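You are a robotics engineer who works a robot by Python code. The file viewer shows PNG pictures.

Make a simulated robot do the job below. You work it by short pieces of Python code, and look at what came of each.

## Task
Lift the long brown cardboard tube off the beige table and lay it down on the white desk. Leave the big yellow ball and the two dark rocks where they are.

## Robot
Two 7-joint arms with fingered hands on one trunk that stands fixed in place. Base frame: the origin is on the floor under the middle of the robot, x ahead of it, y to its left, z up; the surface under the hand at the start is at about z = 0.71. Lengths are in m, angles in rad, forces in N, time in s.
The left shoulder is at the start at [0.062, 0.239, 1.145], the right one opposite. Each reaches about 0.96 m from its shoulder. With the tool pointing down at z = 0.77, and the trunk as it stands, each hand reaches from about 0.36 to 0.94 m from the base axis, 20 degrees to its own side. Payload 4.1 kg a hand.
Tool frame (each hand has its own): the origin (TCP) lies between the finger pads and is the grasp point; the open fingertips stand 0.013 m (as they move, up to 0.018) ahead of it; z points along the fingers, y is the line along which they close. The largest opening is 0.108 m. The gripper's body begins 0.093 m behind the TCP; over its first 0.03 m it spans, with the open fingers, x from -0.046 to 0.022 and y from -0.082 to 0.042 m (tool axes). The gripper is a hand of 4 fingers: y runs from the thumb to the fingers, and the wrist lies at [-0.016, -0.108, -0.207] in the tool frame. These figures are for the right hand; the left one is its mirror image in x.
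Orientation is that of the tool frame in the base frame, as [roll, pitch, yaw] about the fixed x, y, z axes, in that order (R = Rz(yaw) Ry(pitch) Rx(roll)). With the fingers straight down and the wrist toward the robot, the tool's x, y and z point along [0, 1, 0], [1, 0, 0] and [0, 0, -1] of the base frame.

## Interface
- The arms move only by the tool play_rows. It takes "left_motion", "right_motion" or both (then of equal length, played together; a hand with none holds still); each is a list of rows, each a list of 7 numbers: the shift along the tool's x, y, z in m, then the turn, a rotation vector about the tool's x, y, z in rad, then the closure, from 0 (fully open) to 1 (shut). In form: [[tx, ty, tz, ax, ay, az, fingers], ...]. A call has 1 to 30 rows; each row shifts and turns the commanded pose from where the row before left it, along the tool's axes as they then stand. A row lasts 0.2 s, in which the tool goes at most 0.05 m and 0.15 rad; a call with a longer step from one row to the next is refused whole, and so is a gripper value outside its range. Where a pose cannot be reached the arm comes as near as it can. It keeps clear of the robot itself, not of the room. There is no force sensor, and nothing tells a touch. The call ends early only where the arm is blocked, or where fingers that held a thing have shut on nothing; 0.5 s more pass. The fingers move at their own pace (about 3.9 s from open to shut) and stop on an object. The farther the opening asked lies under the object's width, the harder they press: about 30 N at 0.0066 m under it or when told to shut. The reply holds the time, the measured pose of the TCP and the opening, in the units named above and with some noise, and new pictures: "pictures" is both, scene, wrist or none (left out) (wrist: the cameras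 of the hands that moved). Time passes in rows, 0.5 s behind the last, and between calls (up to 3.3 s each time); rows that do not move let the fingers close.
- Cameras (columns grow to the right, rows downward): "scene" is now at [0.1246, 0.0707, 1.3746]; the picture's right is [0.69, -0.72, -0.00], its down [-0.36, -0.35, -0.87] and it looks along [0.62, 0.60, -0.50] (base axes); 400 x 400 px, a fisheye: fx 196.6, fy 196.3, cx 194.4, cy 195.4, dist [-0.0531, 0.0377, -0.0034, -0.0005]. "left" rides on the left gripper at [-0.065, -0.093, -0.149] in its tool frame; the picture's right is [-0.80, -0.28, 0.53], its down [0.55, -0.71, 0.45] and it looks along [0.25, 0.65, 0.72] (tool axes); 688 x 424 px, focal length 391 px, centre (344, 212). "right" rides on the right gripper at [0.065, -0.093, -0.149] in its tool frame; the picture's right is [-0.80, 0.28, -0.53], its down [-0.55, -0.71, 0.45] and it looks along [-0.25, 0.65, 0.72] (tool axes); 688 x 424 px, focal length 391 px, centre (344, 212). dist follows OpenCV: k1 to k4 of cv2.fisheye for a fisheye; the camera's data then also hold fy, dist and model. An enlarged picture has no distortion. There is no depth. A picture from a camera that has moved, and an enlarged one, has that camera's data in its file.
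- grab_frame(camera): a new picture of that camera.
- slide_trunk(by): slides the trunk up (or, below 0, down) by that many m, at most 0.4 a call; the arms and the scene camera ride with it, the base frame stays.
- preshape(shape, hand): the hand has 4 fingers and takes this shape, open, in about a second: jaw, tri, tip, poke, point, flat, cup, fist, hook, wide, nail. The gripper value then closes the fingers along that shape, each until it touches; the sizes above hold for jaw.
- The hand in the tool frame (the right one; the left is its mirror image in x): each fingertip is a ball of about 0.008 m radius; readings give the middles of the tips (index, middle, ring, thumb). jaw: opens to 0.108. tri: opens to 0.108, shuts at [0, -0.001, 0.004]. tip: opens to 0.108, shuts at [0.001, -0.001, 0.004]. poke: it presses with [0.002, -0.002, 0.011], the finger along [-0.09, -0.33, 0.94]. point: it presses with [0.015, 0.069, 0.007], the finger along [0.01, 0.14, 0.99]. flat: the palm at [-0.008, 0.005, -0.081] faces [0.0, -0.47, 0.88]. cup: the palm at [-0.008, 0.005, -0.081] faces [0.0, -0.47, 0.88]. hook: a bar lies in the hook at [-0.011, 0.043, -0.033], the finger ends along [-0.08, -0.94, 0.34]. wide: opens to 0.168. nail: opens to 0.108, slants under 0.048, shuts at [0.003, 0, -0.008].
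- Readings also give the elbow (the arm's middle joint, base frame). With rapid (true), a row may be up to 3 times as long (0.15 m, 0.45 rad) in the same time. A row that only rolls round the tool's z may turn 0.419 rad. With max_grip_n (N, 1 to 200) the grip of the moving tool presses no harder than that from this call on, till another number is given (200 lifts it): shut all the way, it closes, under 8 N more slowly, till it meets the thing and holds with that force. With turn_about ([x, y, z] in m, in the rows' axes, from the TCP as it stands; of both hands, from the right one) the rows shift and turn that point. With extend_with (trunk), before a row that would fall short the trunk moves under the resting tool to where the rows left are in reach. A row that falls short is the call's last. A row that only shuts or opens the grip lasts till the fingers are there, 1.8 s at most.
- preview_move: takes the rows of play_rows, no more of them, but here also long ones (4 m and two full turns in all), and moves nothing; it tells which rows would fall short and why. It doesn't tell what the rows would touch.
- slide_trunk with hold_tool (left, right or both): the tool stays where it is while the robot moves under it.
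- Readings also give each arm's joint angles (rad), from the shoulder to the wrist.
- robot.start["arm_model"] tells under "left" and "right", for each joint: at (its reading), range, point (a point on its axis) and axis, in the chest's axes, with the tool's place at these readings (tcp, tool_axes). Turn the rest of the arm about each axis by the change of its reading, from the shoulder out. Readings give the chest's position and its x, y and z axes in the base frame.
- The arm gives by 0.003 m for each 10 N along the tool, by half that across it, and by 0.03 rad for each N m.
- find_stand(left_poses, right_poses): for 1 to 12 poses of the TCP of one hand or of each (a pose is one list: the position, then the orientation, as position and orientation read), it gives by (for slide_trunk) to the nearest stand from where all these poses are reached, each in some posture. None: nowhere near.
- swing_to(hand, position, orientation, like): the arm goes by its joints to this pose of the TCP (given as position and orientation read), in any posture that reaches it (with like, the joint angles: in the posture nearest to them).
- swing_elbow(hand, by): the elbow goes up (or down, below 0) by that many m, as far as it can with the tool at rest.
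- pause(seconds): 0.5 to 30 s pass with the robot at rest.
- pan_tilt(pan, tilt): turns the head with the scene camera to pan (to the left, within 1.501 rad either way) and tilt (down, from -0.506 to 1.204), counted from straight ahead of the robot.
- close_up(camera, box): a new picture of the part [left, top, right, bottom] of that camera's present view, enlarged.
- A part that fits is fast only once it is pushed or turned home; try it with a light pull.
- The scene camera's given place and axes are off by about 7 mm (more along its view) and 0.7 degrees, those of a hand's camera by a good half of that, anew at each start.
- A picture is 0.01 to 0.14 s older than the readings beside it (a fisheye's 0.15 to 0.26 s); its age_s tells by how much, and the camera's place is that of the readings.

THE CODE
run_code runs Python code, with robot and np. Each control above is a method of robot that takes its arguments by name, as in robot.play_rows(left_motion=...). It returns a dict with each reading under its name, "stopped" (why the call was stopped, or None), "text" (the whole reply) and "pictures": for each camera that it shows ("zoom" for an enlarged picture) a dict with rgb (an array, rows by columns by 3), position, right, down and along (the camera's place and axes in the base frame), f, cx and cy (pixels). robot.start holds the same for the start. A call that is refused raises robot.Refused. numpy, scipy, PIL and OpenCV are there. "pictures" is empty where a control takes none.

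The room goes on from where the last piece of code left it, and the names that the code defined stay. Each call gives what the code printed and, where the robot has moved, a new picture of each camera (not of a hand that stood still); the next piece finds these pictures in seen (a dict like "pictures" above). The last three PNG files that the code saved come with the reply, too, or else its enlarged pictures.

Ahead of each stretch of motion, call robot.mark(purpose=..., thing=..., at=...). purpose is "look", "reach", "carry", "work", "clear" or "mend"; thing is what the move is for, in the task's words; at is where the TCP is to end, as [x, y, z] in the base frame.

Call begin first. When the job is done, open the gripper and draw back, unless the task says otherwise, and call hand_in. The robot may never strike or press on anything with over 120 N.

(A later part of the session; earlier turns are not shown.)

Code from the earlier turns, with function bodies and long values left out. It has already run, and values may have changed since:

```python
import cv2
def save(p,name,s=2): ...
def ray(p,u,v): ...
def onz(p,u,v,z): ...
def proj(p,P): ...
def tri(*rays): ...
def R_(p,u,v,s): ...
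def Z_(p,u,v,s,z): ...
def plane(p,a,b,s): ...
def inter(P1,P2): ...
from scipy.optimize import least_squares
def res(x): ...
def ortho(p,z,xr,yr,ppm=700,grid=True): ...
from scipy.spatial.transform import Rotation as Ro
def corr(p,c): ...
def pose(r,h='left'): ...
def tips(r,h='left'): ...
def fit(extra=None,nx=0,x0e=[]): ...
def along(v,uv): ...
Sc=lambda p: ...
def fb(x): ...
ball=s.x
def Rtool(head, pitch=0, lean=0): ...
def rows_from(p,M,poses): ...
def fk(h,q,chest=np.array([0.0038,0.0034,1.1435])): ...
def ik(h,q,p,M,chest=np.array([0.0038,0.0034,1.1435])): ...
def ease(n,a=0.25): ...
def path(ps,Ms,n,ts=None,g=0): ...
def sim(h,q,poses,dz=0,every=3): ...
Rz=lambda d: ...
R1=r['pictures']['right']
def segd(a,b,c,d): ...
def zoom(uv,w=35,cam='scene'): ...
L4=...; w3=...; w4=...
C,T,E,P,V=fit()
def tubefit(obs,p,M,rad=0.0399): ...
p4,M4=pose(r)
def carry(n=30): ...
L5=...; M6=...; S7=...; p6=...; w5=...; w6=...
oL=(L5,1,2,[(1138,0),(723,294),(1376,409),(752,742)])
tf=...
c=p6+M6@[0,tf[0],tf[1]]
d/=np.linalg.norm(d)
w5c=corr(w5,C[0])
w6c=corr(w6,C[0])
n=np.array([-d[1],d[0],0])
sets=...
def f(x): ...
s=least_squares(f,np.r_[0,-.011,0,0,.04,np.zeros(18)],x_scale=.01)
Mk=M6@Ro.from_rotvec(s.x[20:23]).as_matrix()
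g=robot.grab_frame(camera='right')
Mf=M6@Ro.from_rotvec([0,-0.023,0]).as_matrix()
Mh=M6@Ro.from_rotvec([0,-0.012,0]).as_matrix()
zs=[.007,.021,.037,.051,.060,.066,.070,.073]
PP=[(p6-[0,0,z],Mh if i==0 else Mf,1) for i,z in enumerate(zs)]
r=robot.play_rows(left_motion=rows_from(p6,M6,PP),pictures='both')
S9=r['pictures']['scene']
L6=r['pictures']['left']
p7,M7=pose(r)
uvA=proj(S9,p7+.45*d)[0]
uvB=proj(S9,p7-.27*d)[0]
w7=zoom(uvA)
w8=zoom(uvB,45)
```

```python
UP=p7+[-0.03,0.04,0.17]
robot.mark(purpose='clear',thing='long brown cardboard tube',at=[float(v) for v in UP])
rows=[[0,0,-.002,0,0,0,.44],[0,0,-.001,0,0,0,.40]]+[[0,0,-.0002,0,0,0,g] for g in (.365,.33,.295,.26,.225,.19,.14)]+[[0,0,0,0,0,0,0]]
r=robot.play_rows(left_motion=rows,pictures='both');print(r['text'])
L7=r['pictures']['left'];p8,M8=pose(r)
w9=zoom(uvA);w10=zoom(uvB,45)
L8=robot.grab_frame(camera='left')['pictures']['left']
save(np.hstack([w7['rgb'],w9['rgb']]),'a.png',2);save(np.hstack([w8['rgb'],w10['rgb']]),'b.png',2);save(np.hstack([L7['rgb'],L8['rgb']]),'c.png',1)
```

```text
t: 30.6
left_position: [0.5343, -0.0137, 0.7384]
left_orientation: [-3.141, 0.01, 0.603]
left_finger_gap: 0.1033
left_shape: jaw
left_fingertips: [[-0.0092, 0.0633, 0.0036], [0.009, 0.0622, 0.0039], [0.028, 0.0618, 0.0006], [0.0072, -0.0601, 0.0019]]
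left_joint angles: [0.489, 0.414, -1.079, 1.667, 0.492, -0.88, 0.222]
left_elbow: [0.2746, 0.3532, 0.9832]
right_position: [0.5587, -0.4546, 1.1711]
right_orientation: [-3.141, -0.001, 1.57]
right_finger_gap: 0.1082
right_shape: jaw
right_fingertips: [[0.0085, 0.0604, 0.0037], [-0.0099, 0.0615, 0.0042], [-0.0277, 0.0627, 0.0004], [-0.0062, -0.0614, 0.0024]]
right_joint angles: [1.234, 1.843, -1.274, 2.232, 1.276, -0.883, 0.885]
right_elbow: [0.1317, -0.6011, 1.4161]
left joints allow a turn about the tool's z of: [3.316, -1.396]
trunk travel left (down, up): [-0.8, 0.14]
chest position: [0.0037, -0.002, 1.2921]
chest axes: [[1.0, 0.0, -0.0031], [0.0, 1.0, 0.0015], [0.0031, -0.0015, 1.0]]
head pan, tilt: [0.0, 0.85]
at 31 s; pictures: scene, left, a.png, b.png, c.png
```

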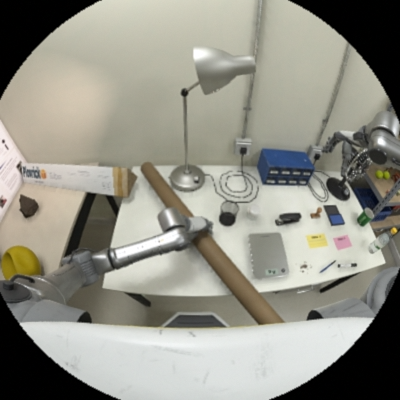

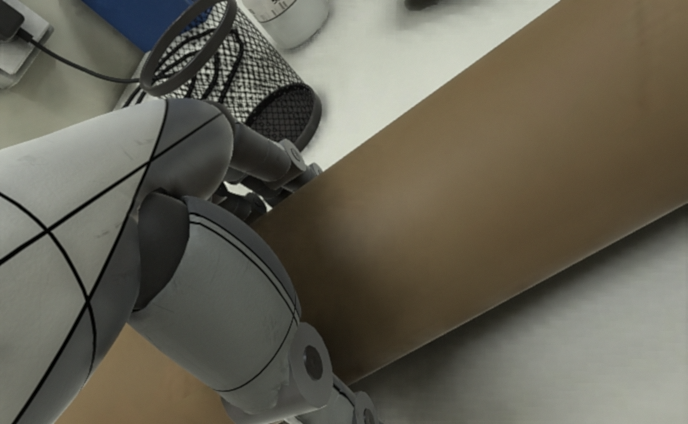

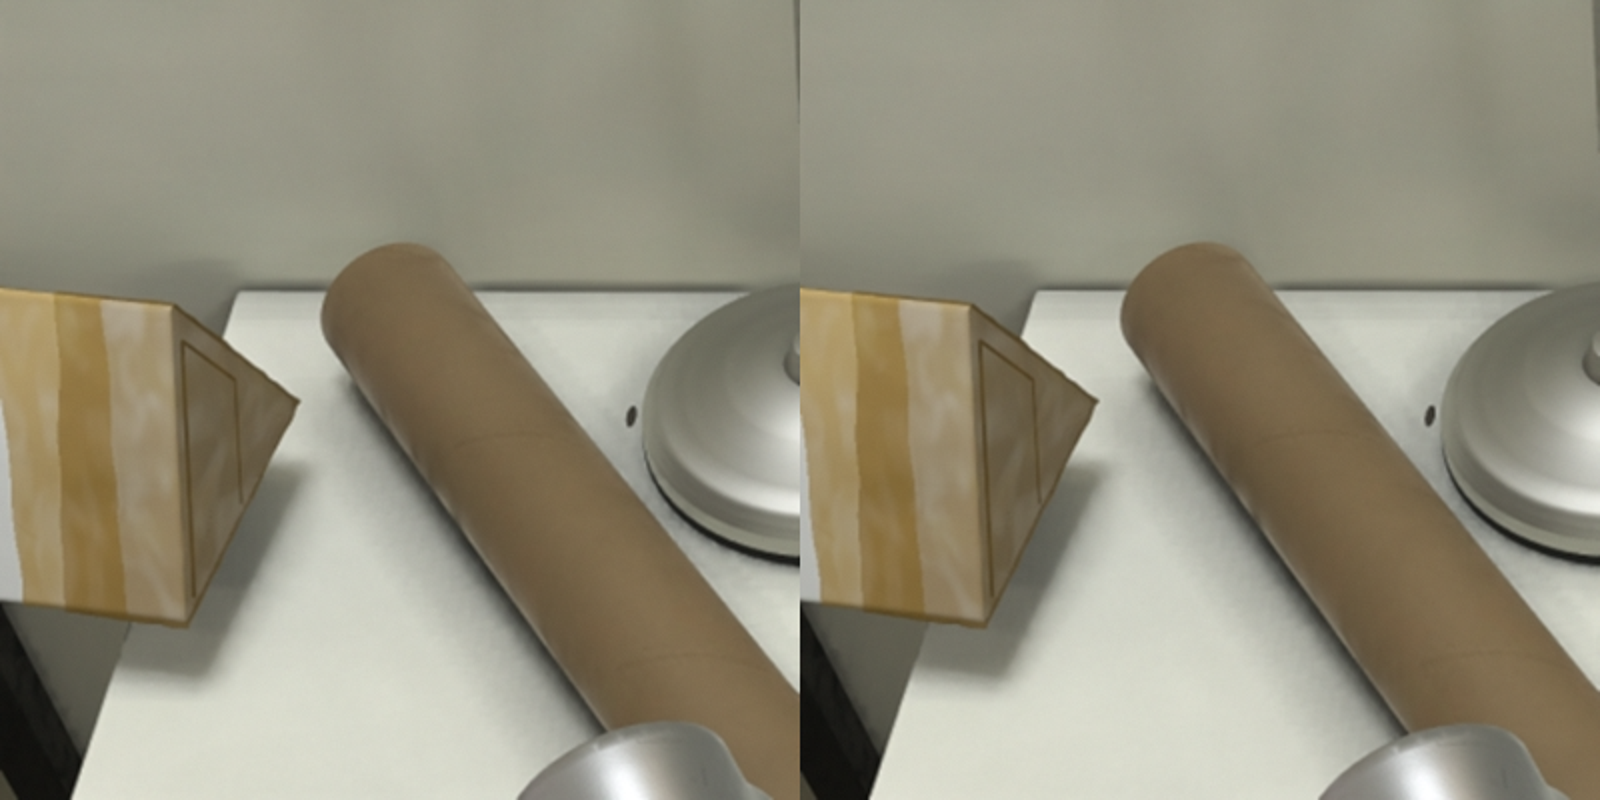

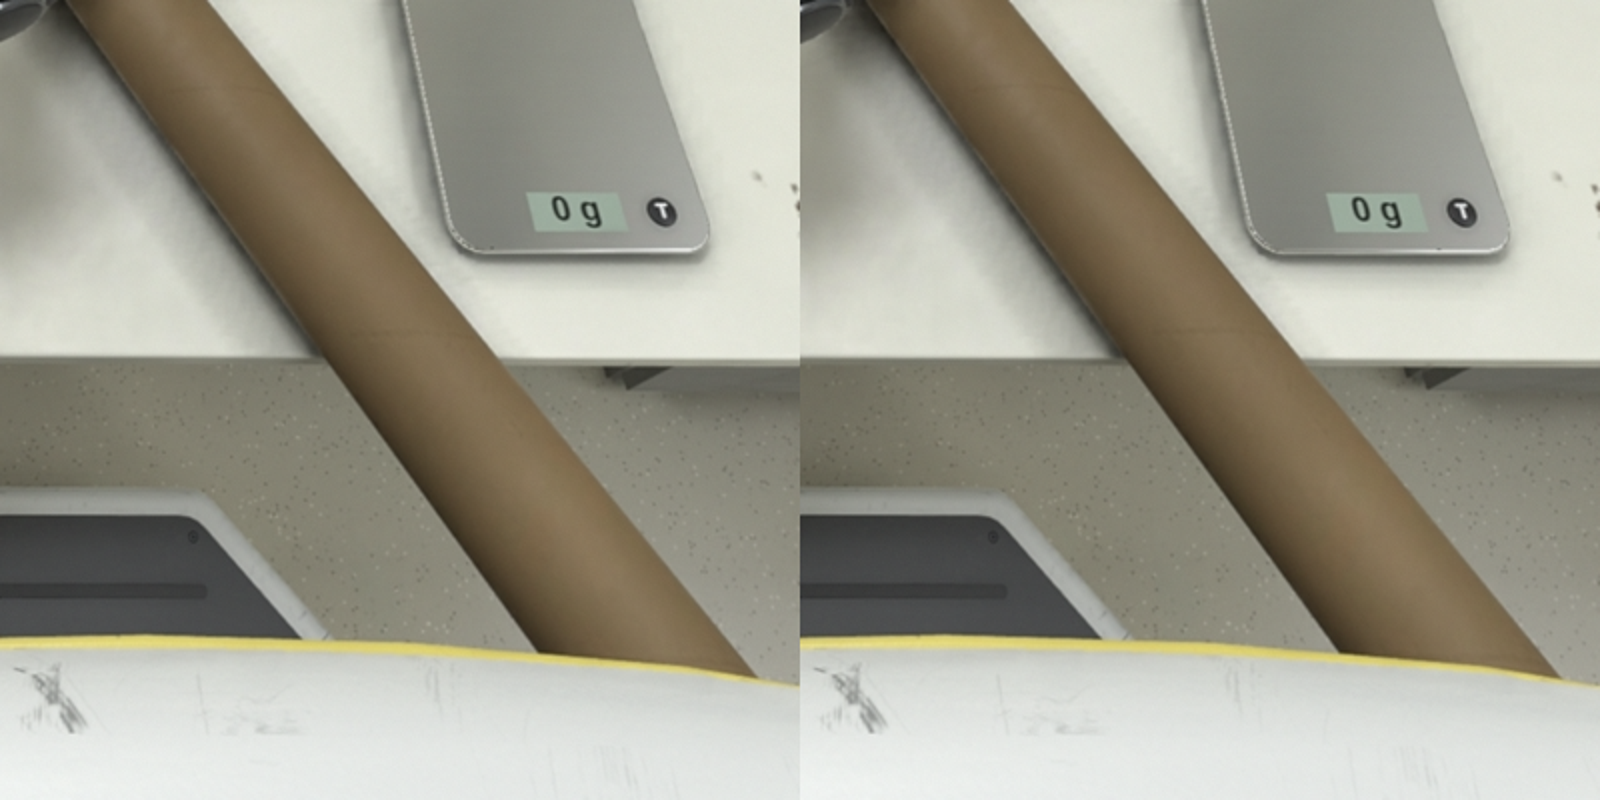

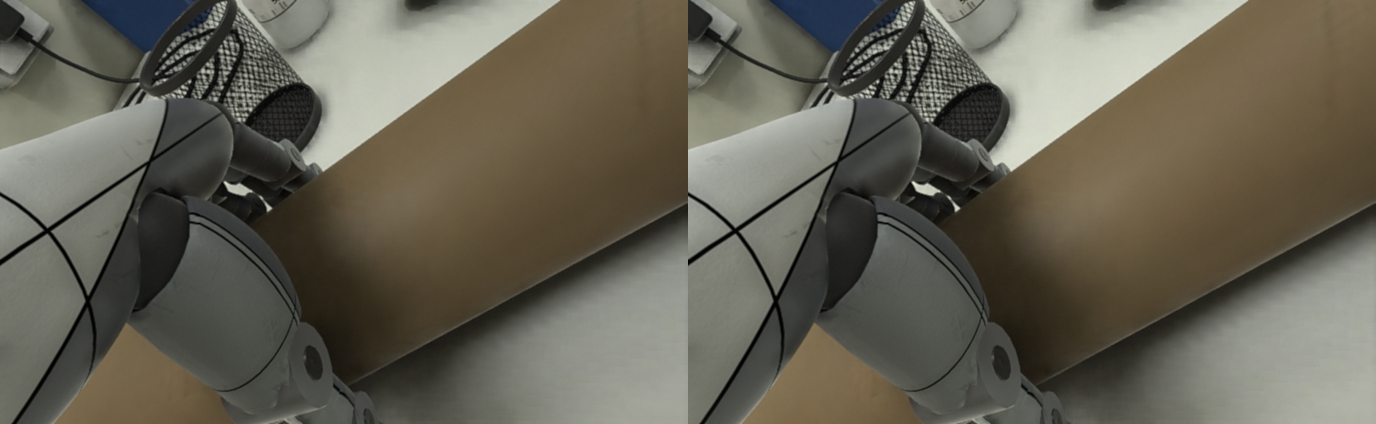

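```python
UP=p8+[-0.01,0.07,0.19]
PU=path([p8,p8+[0,0,.09],UP],[M8,M8,M8],9)
ru=rows_from(p8,M8,PU);pv=robot.preview_move(left_motion=ru)['text'];print(pv)
if pv.startswith('every'):
    robot.mark(purpose='clear',thing='long brown cardboard tube',at=[float(v) for v in UP])
    r=robot.play_rows(left_motion=ru,pictures='both');print(r['text'])
    S10=r['pictures']['scene']
    w11=zoom(uvB,45)
    w12=robot.close_up(camera='scene',box=[0,170,110,290])['pictures']['zoom']
    im=cv2.resize(w12['rgb'],None,fx=2,fy=2,interpolation=cv2.INTER_CUBIC)
    for X in (ball[:3],P['rock2'],P['dot'],P['tip']):
        uv=proj(corr(w12,C[0]),X)[0]*2;cv2.drawMarker(im,(int(uv[0]),int(uv[1])),(255,0,0),0,12,1)
    save(np.hstack([w10['rgb'],w11['rgb']]),'a.png',2);save(im,'b.png',1);save(np.hstack([S7['rgb'],S10['rgb']]),'c.png',2)
```

```text
every row is in reach
left fingertips at the last pose, as now bent (base frame): [[0.553, 0.0, 0.926], [0.568, 0.011, 0.925], [0.583, 0.022, 0.928], [0.496, 0.112, 0.927]]
t: 32.9
left_position: [0.5246, 0.057, 0.9286]
left_orientation: [-3.141, 0.008, 0.603]
left_finger_gap: 0.1046
left_shape: jaw
left_fingertips: [[-0.0088, 0.0591, 0.0051], [0.009, 0.0622, 0.0039], [0.028, 0.0618, 0.0006], [0.0072, -0.0601, 0.0019]]
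left_joint angles: [0.59, 0.688, -0.888, 2.185, 0.735, -1.223, 0.335]
left_elbow: [0.3006, 0.4388, 1.0552]
right_position: [0.5579, -0.4557, 1.1713]
right_orientation: [-3.141, -0.001, 1.57]
right_finger_gap: 0.1082
right_shape: jaw
right_fingertips: [[0.0085, 0.0604, 0.0037], [-0.0099, 0.0615, 0.0042], [-0.0277, 0.0627, 0.0004], [-0.0062, -0.0614, 0.0024]]
right_joint angles: [1.232, 1.845, -1.274, 2.231, 1.278, -0.881, 0.883]
right_elbow: [0.1317, -0.6011, 1.4161]
left joints allow a turn about the tool's z of: [3.84, -1.571]
trunk travel left (down, up): [-0.8, 0.14]
chest position: [0.0038, -0.0016, 1.2921]
chest axes: [[1.0, -0.0001, -0.0032], [0.0001, 1.0, 0.0012], [0.0032, -0.0012, 1.0]]
head pan, tilt: [0.0, 0.85]
at 33 s; pictures: scene, left, a.png, b.png, c.png
```

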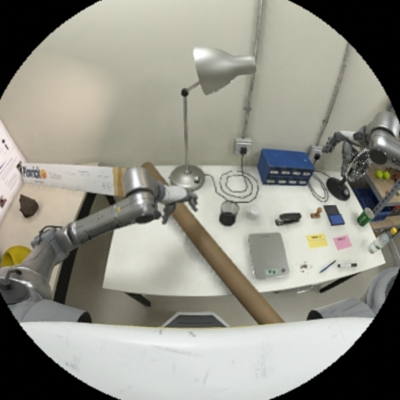

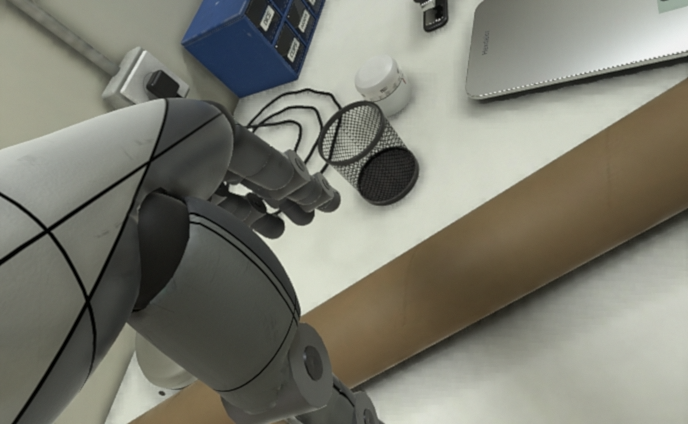

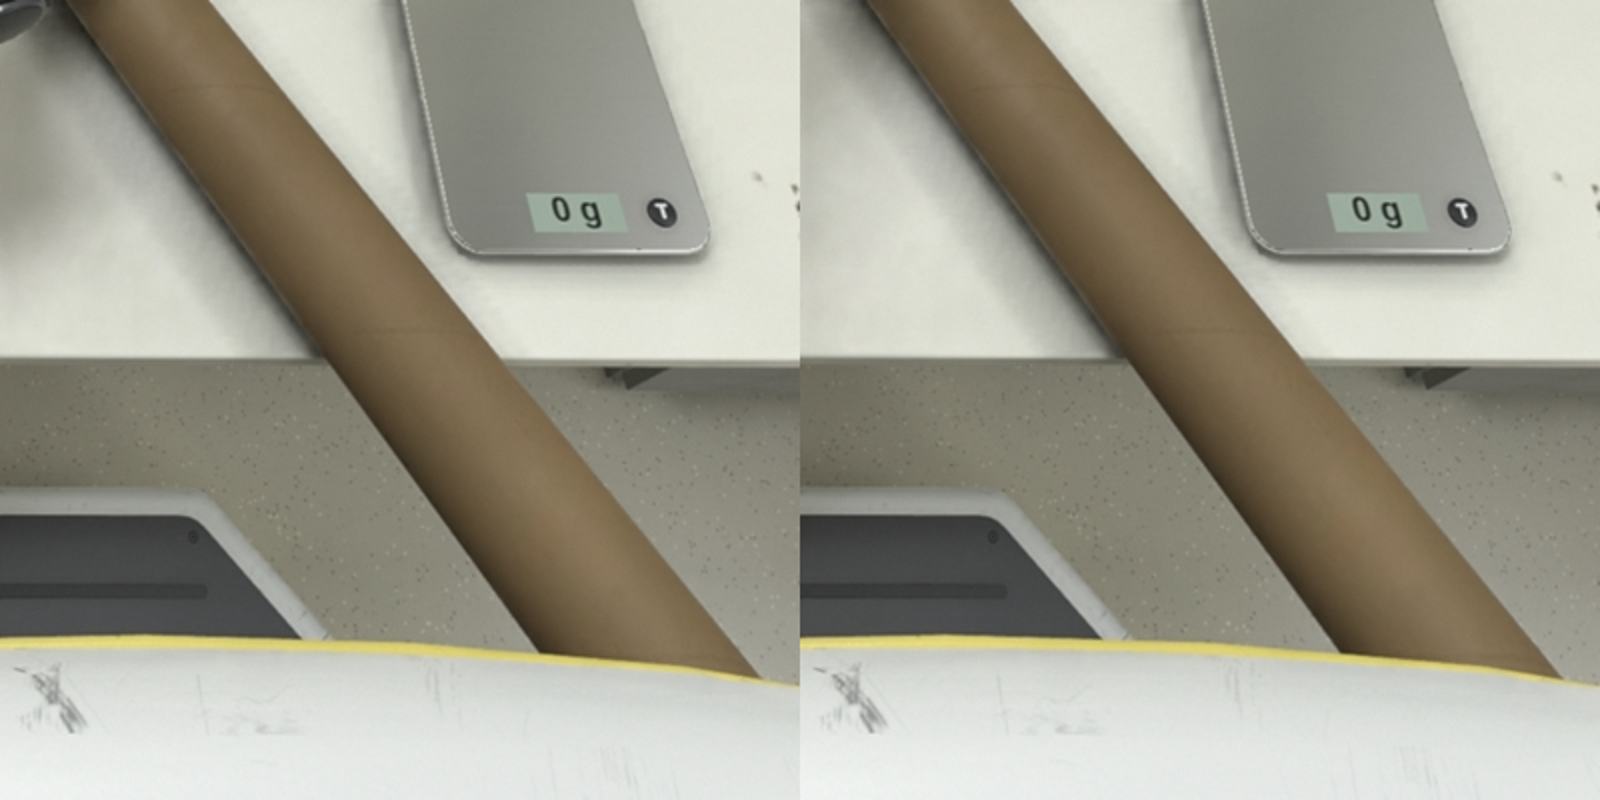

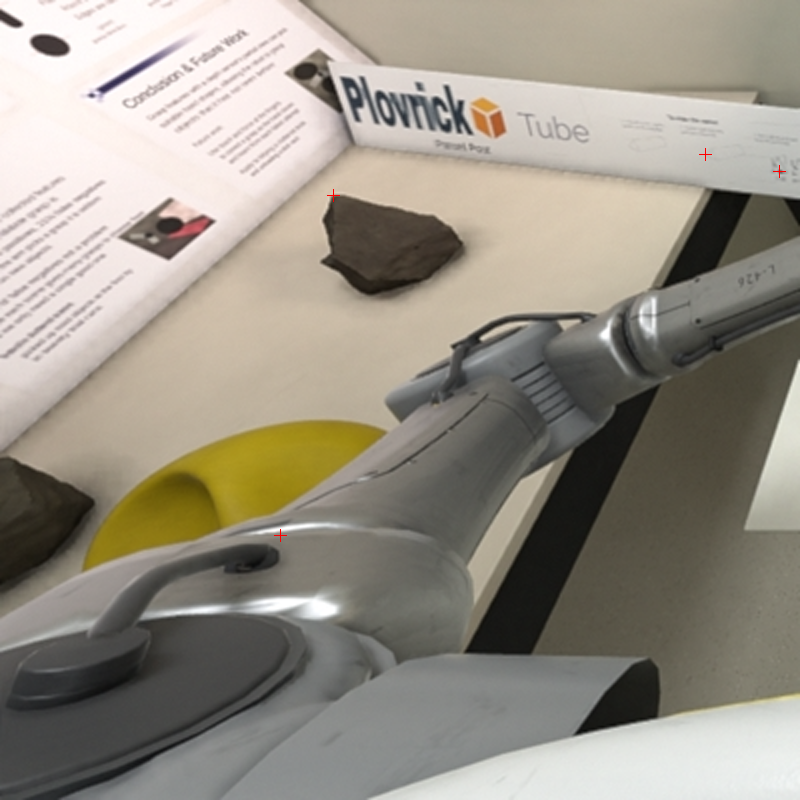

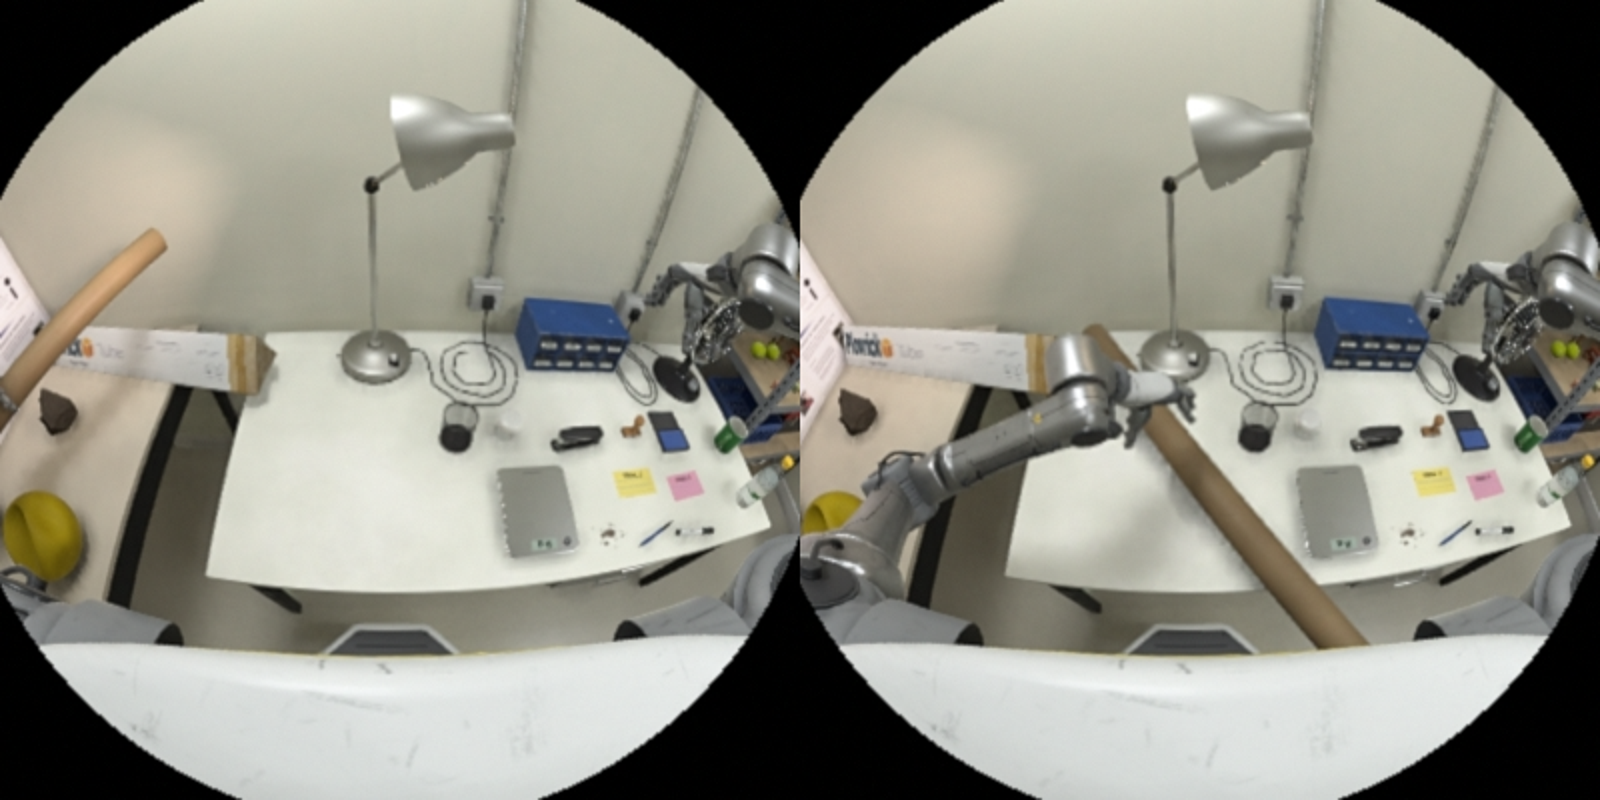

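Request:
hand_in()

```text
Handed in.
```

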